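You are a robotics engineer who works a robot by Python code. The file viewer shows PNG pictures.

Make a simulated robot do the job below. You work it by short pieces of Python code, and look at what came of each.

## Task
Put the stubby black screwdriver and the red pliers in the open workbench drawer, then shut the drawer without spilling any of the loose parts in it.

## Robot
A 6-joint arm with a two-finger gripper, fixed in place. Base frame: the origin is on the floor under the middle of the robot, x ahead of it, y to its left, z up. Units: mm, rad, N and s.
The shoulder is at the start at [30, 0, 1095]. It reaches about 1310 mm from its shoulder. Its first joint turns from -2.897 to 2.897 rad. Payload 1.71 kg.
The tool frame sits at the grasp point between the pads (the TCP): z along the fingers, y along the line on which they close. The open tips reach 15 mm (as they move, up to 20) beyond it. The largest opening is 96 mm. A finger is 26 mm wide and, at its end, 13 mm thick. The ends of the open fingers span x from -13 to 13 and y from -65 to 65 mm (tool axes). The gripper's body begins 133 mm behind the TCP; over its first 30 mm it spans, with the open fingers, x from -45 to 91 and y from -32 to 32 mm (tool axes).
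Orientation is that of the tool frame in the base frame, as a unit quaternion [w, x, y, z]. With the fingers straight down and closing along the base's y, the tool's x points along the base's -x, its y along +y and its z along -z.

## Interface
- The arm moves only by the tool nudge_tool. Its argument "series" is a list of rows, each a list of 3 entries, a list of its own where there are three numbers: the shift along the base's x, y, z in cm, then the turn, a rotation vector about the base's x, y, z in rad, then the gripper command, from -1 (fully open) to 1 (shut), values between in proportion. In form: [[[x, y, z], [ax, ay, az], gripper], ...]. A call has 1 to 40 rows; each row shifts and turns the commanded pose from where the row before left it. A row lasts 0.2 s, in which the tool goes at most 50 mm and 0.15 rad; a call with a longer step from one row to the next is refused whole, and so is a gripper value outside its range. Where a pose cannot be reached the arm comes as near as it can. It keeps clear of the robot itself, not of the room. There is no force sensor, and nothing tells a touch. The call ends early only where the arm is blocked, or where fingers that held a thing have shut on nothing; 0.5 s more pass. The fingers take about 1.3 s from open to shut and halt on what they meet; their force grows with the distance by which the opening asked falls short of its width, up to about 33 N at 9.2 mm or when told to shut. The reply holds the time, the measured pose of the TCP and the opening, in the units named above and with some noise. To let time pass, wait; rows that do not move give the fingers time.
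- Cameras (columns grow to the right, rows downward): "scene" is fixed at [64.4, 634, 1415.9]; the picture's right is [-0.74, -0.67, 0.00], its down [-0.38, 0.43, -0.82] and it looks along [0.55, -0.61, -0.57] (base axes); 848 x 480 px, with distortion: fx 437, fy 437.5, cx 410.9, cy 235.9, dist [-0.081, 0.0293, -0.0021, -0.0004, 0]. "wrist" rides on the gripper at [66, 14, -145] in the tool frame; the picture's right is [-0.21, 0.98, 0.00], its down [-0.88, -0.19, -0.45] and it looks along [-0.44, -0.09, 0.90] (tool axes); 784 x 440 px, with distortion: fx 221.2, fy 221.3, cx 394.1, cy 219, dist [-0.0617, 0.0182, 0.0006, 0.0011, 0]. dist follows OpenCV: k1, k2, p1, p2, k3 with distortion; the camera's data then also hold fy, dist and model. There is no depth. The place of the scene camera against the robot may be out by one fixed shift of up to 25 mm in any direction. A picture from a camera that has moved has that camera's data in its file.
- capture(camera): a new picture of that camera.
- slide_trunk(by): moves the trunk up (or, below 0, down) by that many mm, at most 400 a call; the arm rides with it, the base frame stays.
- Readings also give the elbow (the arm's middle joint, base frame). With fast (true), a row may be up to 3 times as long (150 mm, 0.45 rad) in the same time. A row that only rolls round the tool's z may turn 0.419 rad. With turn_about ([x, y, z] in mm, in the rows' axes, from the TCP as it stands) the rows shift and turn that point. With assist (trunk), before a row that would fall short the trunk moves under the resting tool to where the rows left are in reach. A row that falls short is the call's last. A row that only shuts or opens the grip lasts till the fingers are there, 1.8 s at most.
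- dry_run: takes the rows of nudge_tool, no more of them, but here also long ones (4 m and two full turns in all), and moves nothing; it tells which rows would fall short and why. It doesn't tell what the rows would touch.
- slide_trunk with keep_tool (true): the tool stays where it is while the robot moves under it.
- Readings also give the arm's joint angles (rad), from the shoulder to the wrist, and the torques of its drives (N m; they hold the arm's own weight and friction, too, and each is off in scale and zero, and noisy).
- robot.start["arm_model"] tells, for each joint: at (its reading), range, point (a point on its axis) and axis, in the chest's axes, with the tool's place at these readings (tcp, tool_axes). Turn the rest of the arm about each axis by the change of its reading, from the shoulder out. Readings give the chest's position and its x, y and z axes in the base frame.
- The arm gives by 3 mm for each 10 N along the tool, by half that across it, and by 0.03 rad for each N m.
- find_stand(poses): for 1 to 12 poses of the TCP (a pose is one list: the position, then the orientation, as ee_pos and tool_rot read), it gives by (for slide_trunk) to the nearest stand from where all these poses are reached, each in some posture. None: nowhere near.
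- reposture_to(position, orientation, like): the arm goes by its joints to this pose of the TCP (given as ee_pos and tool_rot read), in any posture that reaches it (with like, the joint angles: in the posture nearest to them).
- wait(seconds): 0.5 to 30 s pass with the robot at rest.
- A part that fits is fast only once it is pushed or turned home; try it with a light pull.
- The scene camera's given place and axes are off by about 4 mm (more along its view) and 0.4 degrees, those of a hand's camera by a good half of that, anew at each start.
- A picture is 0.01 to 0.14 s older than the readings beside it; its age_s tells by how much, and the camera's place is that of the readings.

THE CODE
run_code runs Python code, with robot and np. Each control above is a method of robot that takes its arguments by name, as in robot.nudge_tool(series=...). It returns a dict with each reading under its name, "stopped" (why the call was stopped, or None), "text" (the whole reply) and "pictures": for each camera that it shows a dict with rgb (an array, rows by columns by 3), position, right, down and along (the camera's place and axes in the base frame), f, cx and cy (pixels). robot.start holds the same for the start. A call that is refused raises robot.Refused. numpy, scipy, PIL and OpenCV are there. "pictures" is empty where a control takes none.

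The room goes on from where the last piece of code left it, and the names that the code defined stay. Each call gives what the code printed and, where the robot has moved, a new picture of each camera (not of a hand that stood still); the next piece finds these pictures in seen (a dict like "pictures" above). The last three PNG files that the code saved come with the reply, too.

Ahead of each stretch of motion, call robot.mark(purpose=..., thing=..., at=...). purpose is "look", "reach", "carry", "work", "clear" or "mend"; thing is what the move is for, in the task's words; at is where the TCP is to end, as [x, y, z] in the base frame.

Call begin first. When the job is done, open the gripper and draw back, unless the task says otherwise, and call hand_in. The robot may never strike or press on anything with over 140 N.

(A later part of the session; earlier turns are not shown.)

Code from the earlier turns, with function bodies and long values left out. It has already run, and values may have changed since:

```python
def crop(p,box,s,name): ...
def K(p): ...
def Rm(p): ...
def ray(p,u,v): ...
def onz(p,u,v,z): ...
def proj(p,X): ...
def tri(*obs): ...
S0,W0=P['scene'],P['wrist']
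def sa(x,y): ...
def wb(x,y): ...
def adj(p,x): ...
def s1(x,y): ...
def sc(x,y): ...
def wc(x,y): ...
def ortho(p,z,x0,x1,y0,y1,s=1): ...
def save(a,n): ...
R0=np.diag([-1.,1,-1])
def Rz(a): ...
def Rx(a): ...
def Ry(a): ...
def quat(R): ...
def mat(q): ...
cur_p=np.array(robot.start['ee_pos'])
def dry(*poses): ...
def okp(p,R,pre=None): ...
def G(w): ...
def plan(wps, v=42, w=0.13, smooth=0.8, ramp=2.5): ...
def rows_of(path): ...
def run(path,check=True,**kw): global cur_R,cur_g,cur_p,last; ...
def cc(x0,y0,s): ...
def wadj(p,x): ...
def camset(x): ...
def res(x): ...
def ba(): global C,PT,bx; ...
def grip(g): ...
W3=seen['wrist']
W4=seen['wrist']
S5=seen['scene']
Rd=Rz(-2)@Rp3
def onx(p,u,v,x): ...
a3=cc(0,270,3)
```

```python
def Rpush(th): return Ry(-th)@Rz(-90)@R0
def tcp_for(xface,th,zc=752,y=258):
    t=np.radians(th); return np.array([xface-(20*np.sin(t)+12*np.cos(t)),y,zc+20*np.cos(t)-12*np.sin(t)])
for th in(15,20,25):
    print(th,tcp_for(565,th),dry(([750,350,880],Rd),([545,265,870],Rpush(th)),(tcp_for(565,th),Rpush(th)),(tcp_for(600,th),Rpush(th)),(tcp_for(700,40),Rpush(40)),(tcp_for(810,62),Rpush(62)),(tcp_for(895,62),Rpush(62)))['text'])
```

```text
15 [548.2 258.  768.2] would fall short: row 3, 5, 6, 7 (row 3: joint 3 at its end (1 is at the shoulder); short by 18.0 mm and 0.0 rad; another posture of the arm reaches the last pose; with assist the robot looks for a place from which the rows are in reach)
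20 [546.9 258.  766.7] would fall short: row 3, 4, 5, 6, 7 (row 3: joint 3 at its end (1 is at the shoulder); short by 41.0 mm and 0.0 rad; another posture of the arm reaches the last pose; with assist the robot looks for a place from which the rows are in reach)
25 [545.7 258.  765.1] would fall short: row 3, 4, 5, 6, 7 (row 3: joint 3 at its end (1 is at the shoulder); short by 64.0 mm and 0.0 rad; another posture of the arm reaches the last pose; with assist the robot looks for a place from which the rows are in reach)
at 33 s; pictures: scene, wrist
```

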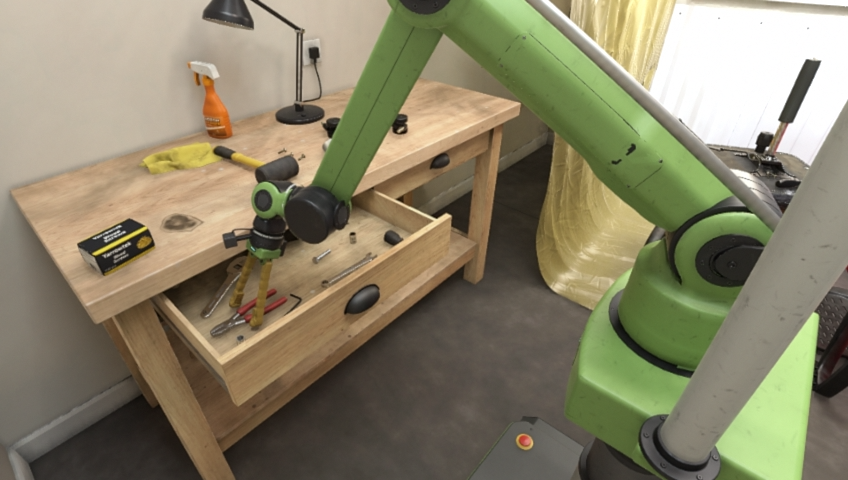

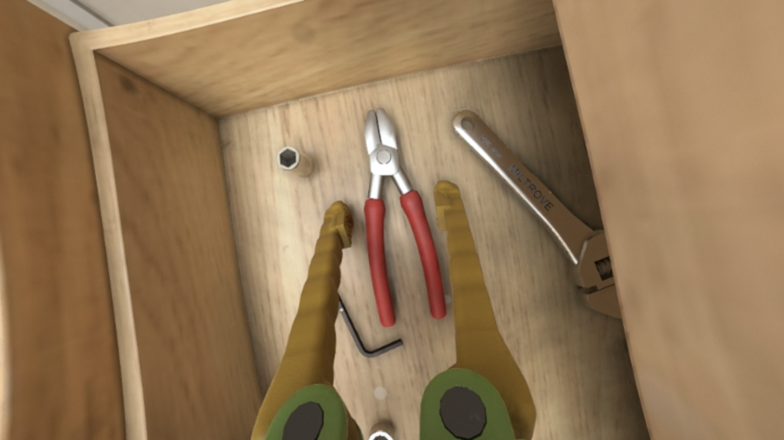

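```python
for th0,th1 in[(60,60),(45,60),(35,60)]:
    print(th0,th1,robot.find_stand(poses=[list(tcp_for(565,th0))+quat(Rpush(th0)),list(tcp_for(750,th1))+quat(Rpush(th1)),list(tcp_for(895,th1))+quat(Rpush(th1))])['text'])
    for dz in(120,160,200,240):
        D=np.array([0,0,dz])
        print('  ',dz,dry(([750,350,880],Rd),(tcp_for(560,th0)+D,Rpush(th0)),(tcp_for(600,th0)+D,Rpush(th0)),(tcp_for(700,(th0+th1)/2)+D,Rpush((th0+th1)/2)),(tcp_for(800,th1)+D,Rpush(th1)),(tcp_for(895,th1)+D,Rpush(th1)))['text'][:130])
```

```text
60 60 by: None
   120 would fall short: row 2, 3, 4, 5 (row 2: joint 3 at its end (1 is at the shoulder); short by 76.0 mm and 0.367 rad; another postur
   160 would fall short: row 2, 3, 4 (row 2: joint 3 at its end (1 is at the shoulder); short by 57.0 mm and 0.279 rad; another posture o
   200 would fall short: row 2, 3 (row 2: joint 3 at its end (1 is at the shoulder); short by 29.0 mm and 0.14 rad; another posture of th
   240 every row is in reach
45 60 by: -200.0
   120 would fall short: row 2, 3, 4 (row 2: joint 3 at its end (1 is at the shoulder); short by 35.0 mm and 0.14 rad; another posture of
   160 every row is in reach
   200 every row is in reach
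   240 every row is in reach
35 60 by: -200.0
   120 every row is in reach
   160 every row is in reach
   200 every row is in reach
   240 every row is in reach
at 33 s; pictures: scene, wrist
```

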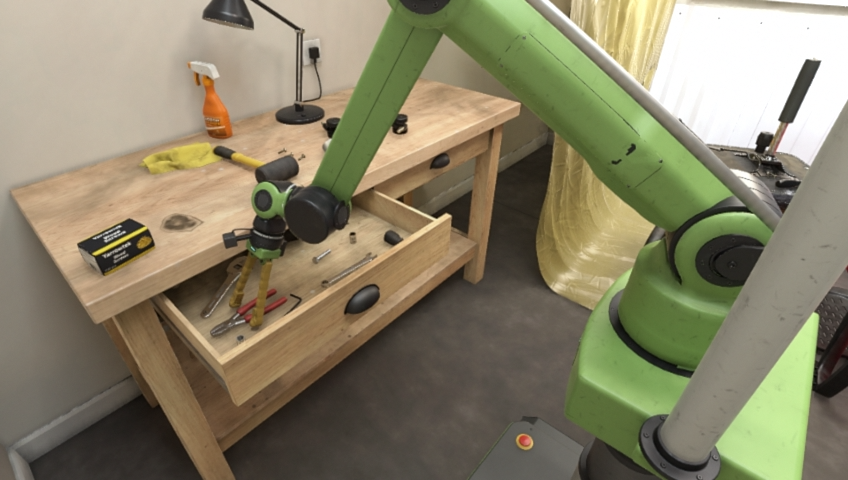

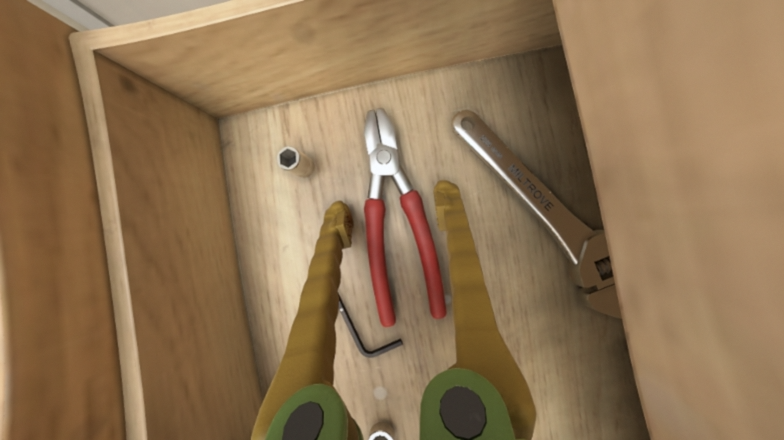

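```python
p0=tcp_for(560,40)
robot.mark(purpose='reach',thing='workbench drawer',at=p0.tolist())
r=run(plan([([752,350,800],Rd,G(66),28),([735,342,875],Rd,G(55),36),(p0+[0,0,170],Rpush(40),1.)],smooth=.9))
if r and not r['stopped']:
    r=robot.slide_trunk(by=-170);print(r['text']);cur_p=cur_p-[0,0,170];print(cur_p)
```

```text
14 rows; clock: 36.5
ee_pos: [538.9, 258.4, 931.6]
tool_rot: [0.242, 0.666, 0.664, 0.241]
grip_width: 0.2
joint angles: [-0.663, 0.342, 0.0, 2.806, -0.489, 1.031, 2.375]
joint torques: [-0.21, -21.3, 0.02, -6.77, -0.66, -0.5, 0.13]
elbow: [158.5, 102.5, 1567.6]
joints allow a turn about the tool's z of: [0.524, -5.236]
trunk travel left (down, up): [-262.0, 128.0]
chest position: [16.4, 0.1, 1095.1]
chest axes: [[0.9999, 0.0, -0.0156], [0.0, 1.0, -0.0001], [0.0156, 0.0001, 0.9999]]
stopped None err [0.9 0.4 2. ] [-0.4  1.4 -3.1]
clock: 39.1
ee_pos: [538.8, 257.2, 760.6]
tool_rot: [0.242, 0.666, 0.664, 0.241]
grip_width: 0.2
joint angles: [-0.66, 0.344, 0.0, 2.806, -0.487, 1.03, 2.37]
joint torques: [-0.09, -20.72, -0.47, -7.1, -0.59, -0.61, 0.06]
elbow: [164.7, 103.0, 1392.9]
trunk travel left (down, up): [-92.0, 298.0]
chest position: [14.2, -0.2, 925.2]
chest axes: [[0.9999, 0.0, -0.0157], [0.0, 1.0, -0.0001], [0.0157, 0.0001, 0.9999]]
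[538.  258.  759.6]
at 39 s; pictures: scene, wrist
```

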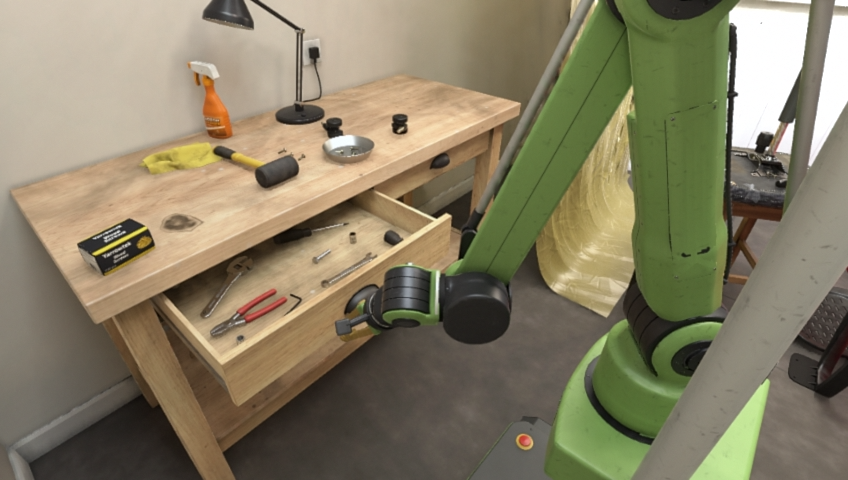

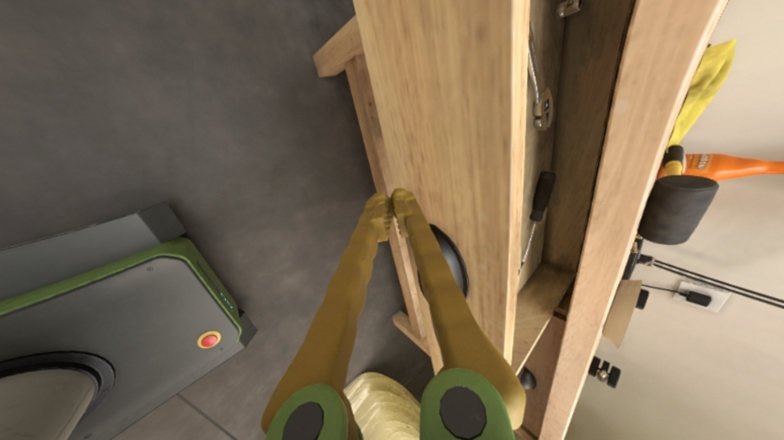

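```python
S10=seen['scene']
robot.mark(purpose='work',thing='workbench drawer',at=tcp_for(887,62).tolist())
run(plan([(tcp_for(595,40),Rpush(40),1,9),(tcp_for(700,51),Rpush(51),1,14),(tcp_for(805,62),Rpush(62),1,14),(tcp_for(865,62),Rpush(62),1,12)],ramp=2.5));
```

```text
27 rows; clock: 44.9
ee_pos: [837.7, 257.0, 752.4]
tool_rot: [0.365, 0.606, 0.607, 0.362]
grip_width: 0.2
joint angles: [-0.422, 0.73, 0.0, 2.704, -0.674, 0.627, 2.346]
joint torques: [1.53, -30.9, -0.05, -12.83, -0.82, -1.64, 0.03]
elbow: [333.5, 137.8, 1296.1]
joints allow a turn about the tool's z of: [0.698, -5.236]
trunk travel left (down, up): [-92.0, 298.0]
chest position: [13.9, -0.4, 925.0]
chest axes: [[0.9999, 0.0, -0.0153], [0.0, 1.0, 0.0], [0.0153, 0.0, 0.9999]]
stopped None err [-4.  -1.   1.6] [-4.4  2.2 -1. ]
at 45 s; pictures: scene, wrist
```

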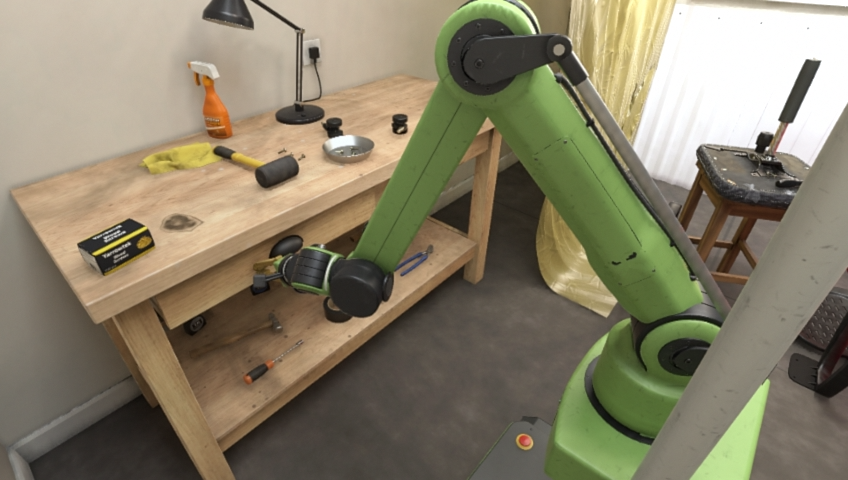

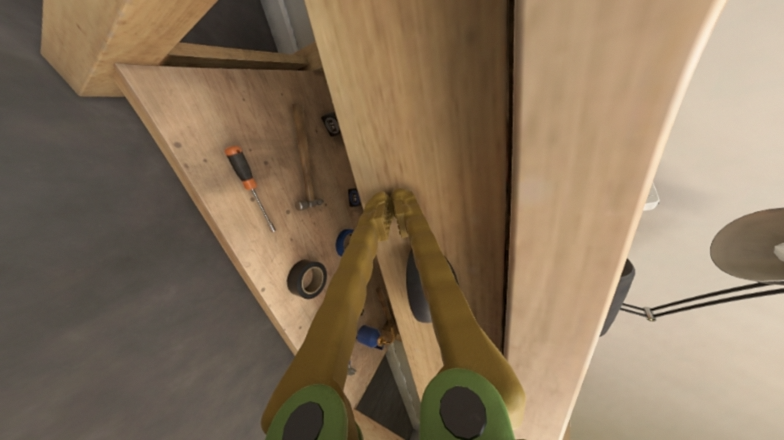

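```python
S11=seen['scene']
crop(S11,(120,170,400,350),5,'a.png')
print(onz(C['S'],170,329,705.6),onz(C['S'],270,259,749))
W11=wadj(seen['wrist'],bx[6:12]);print(onz(W11,305,2,706),onz(W11,350,163,706))
```

```text
[860.1 482.8 705.6] [857.4 219.3 749. ]
[863.6 399.5 706. ] [863.3 290.  706. ]
at 45 s; pictures: a.png
```

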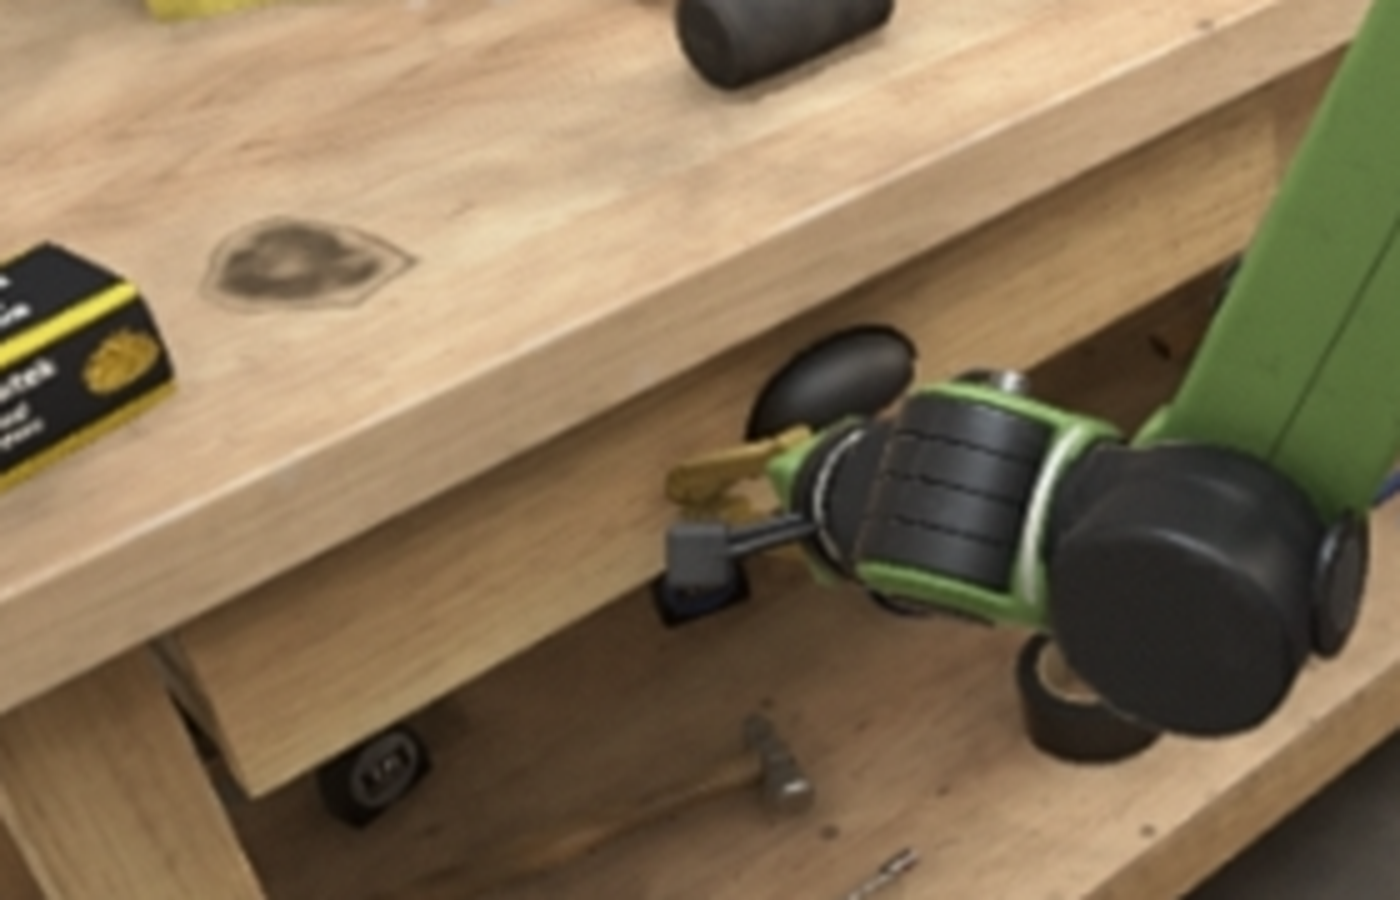

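```python
run(plan([(tcp_for(895,62),Rpush(62),1,6)],ramp=2));
S12=robot.capture(camera='scene')['pictures']['scene']
crop(S12,(120,170,400,350),5,'a.png')
```

```text
7 rows; clock: 46.5
ee_pos: [863.6, 257.3, 752.2]
tool_rot: [0.364, 0.608, 0.607, 0.361]
grip_width: 0.2
joint angles: [-0.407, 0.75, 0.0, 2.663, -0.653, 0.621, 2.321]
joint torques: [7.48, -25.79, 0.1, -22.73, -2.54, -4.75, -0.03]
elbow: [340.9, 134.1, 1290.8]
joints allow a turn about the tool's z of: [0.698, -5.236]
trunk travel left (down, up): [-92.0, 298.0]
chest position: [13.0, 0.3, 925.2]
chest axes: [[0.9999, 0.0, -0.0146], [0.0, 1.0, -0.0001], [0.0146, 0.0001, 0.9999]]
stopped None err [-8.1 -0.7  1.4] [-2.9  6.1 -3.4]
at 47 s; pictures: scene, wrist, a.png
```

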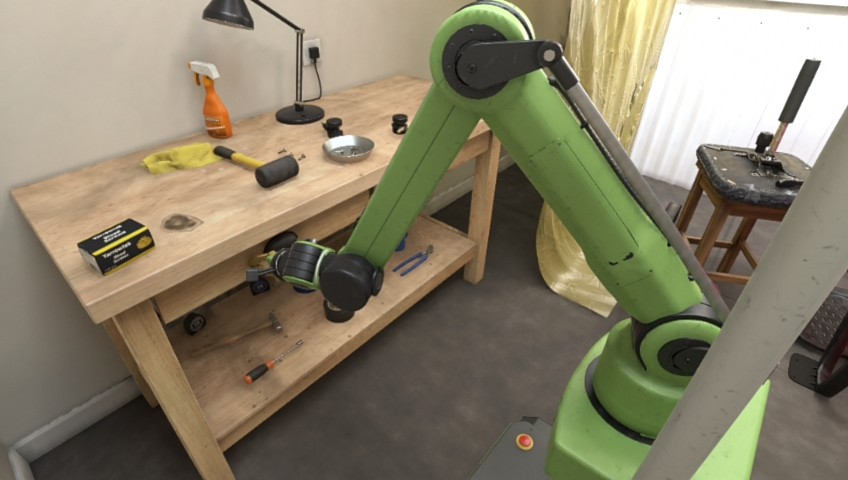

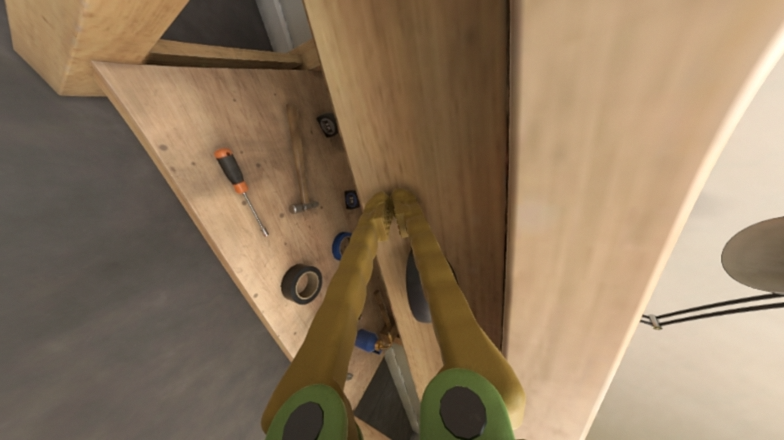

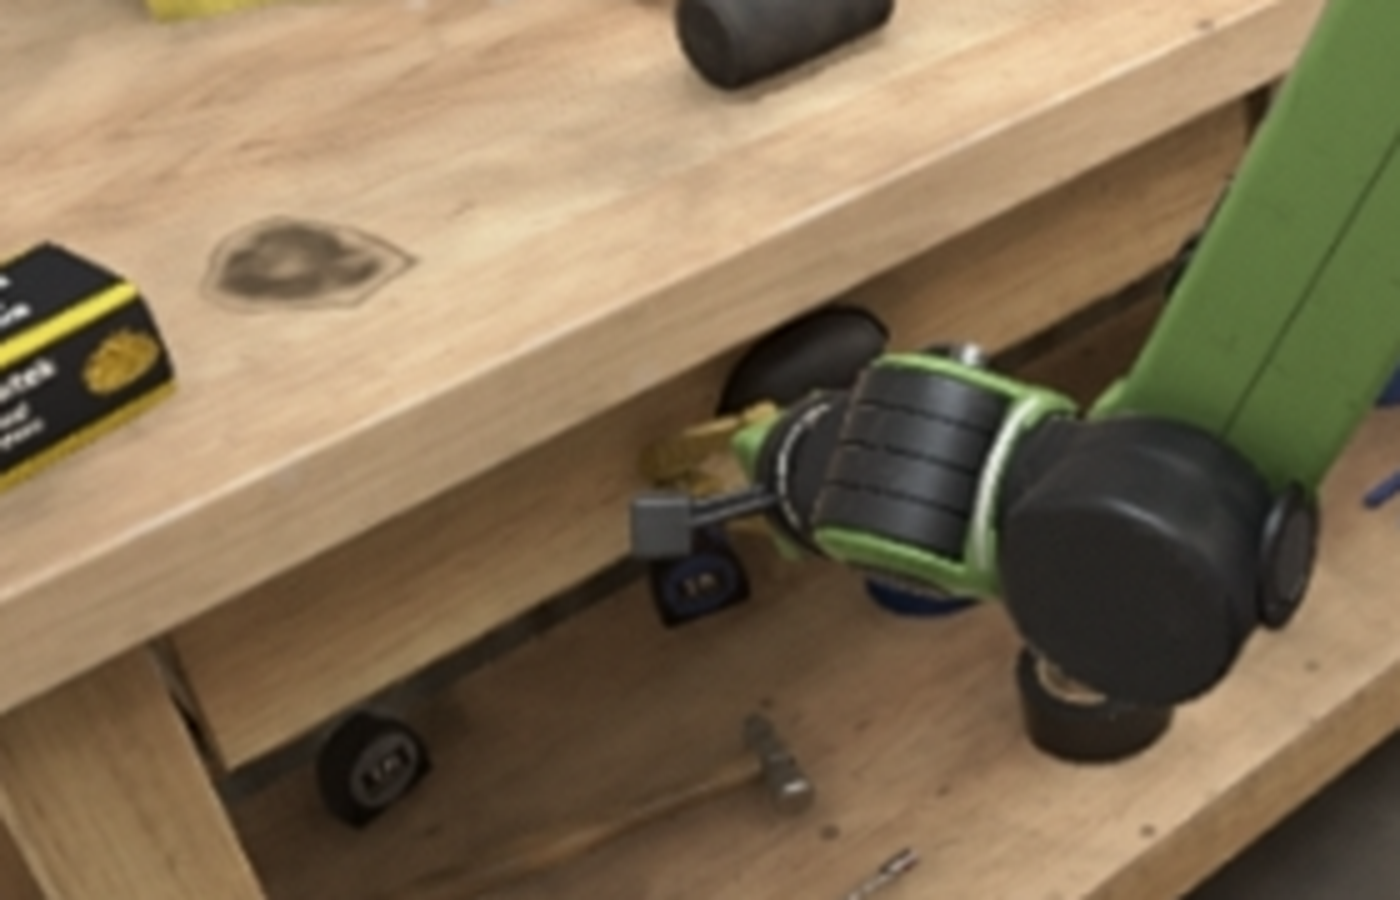

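```python
robot.mark(purpose='clear',thing='workbench drawer',at=[680,258,810])
run(plan([([795,258,765],Rpush(62),1,25),([680,258,810],Rpush(55),-1,22)],ramp=2));
S13=robot.capture(camera='scene')['pictures']['scene']
crop(S13,(120,170,400,350),5,'a.png')
d=np.abs(S13['rgb'].astype(int)-S0['rgb']).sum(2)
save(np.vstack([S0['rgb'][50:300,:540],S13['rgb'][50:300,:540],np.dstack([np.clip(d[50:300,:540]*2,0,255).astype('u1')]*3)]),'b.png')
```

```text
11 rows; clock: 49.2
ee_pos: [679.1, 256.1, 808.8]
tool_rot: [0.326, 0.626, 0.628, 0.328]
grip_width: 95.6
joint angles: [-0.539, 0.428, 0.0, 2.712, -0.649, 0.777, 2.389]
joint torques: [-0.67, -25.09, 0.19, -8.95, -0.7, -0.78, 0.07]
elbow: [206.8, 105.6, 1378.3]
joints allow a turn about the tool's z of: [0.524, -5.236]
trunk travel left (down, up): [-92.0, 298.0]
chest position: [15.1, -0.6, 924.7]
chest axes: [[0.9999, 0.0, -0.0158], [0.0, 1.0, 0.0], [0.0158, 0.0, 0.9999]]
stopped None err [-0.9 -1.9 -1.2] [ 1.2 -1.5  3.8]
at 49 s; pictures: scene, wrist, a.png, b.png
```

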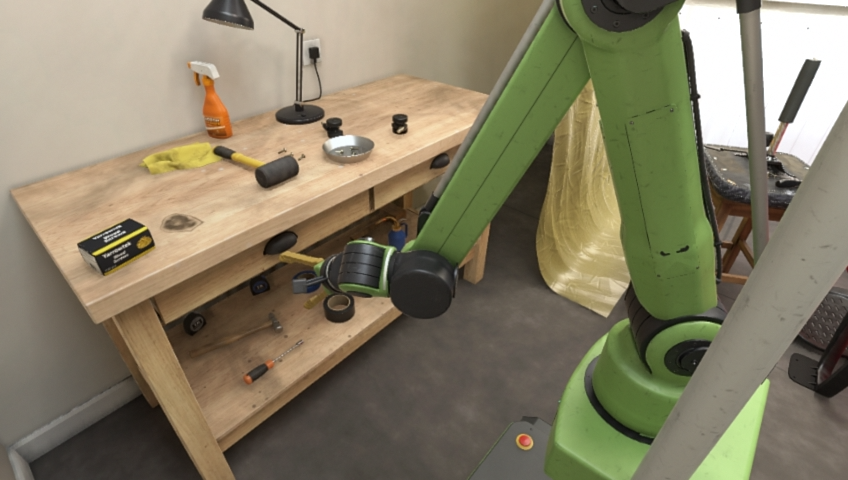

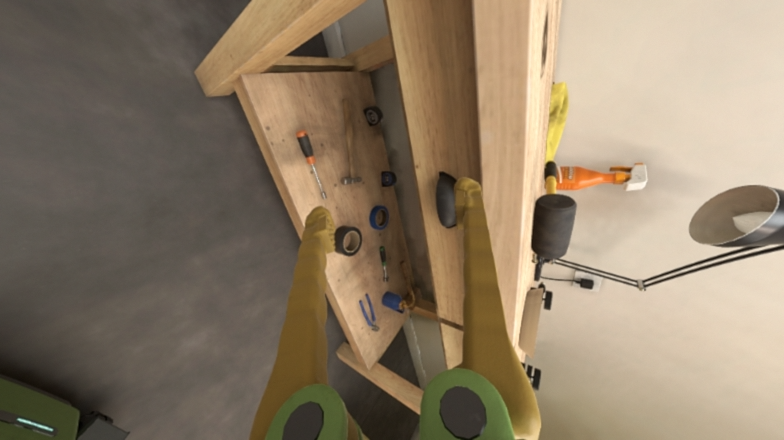

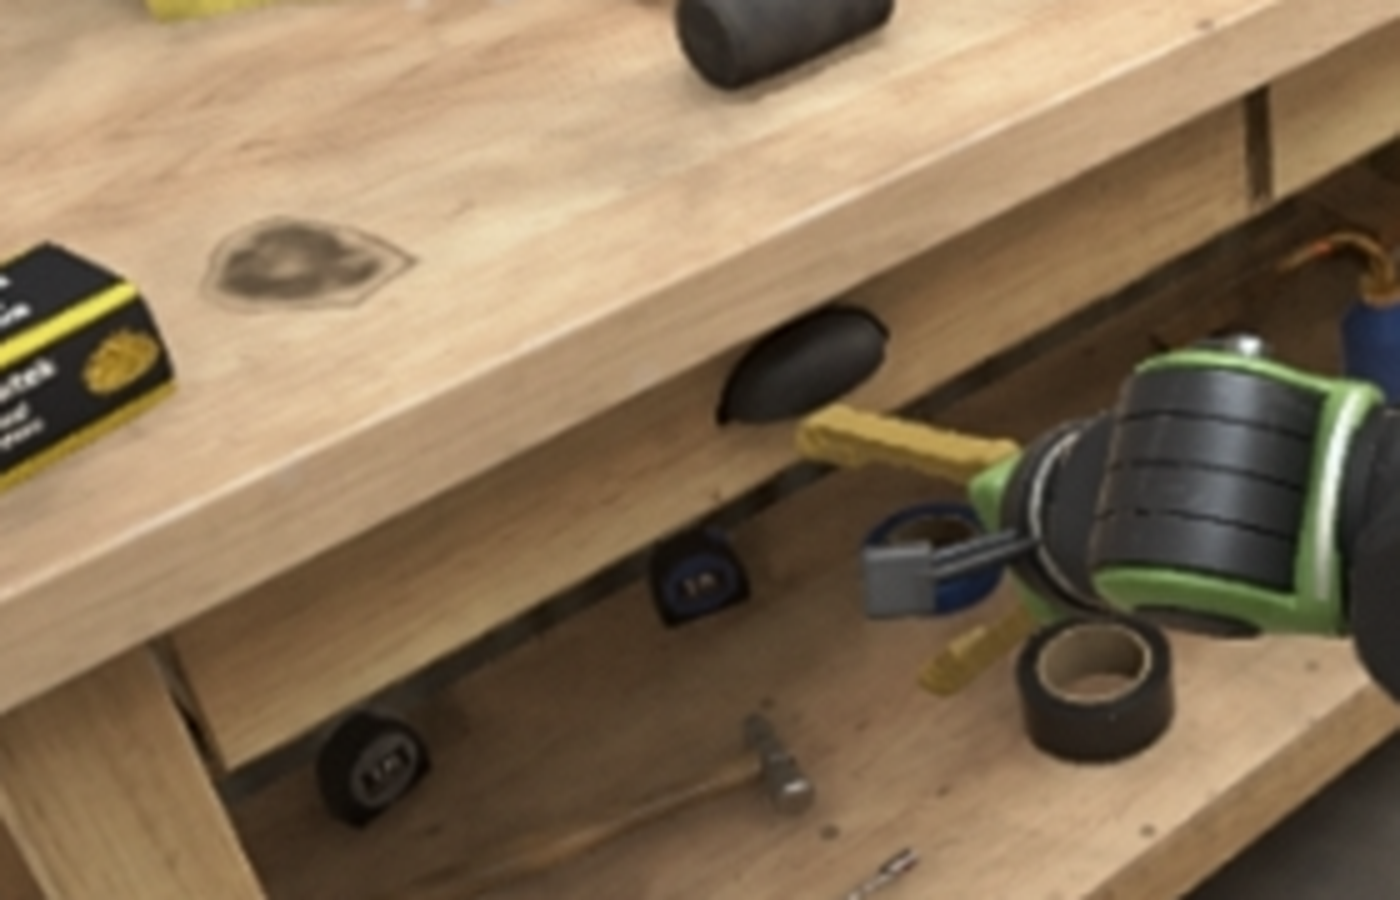

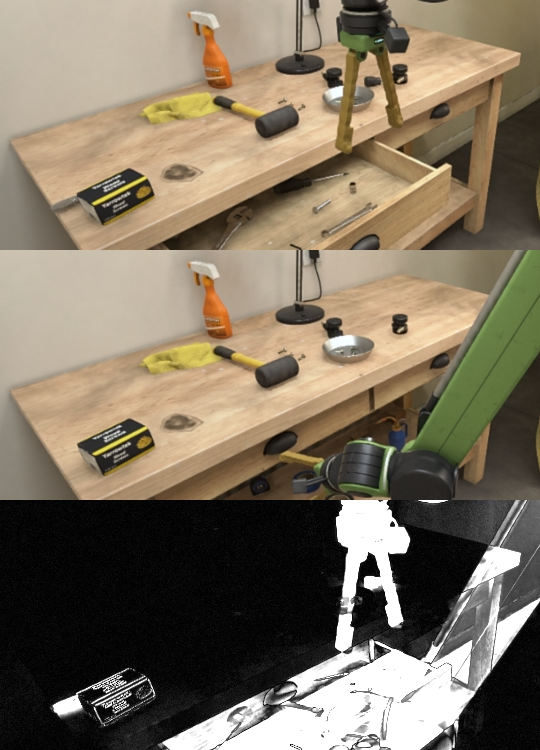

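Request:
hand_in()

```text
Handed in.
```

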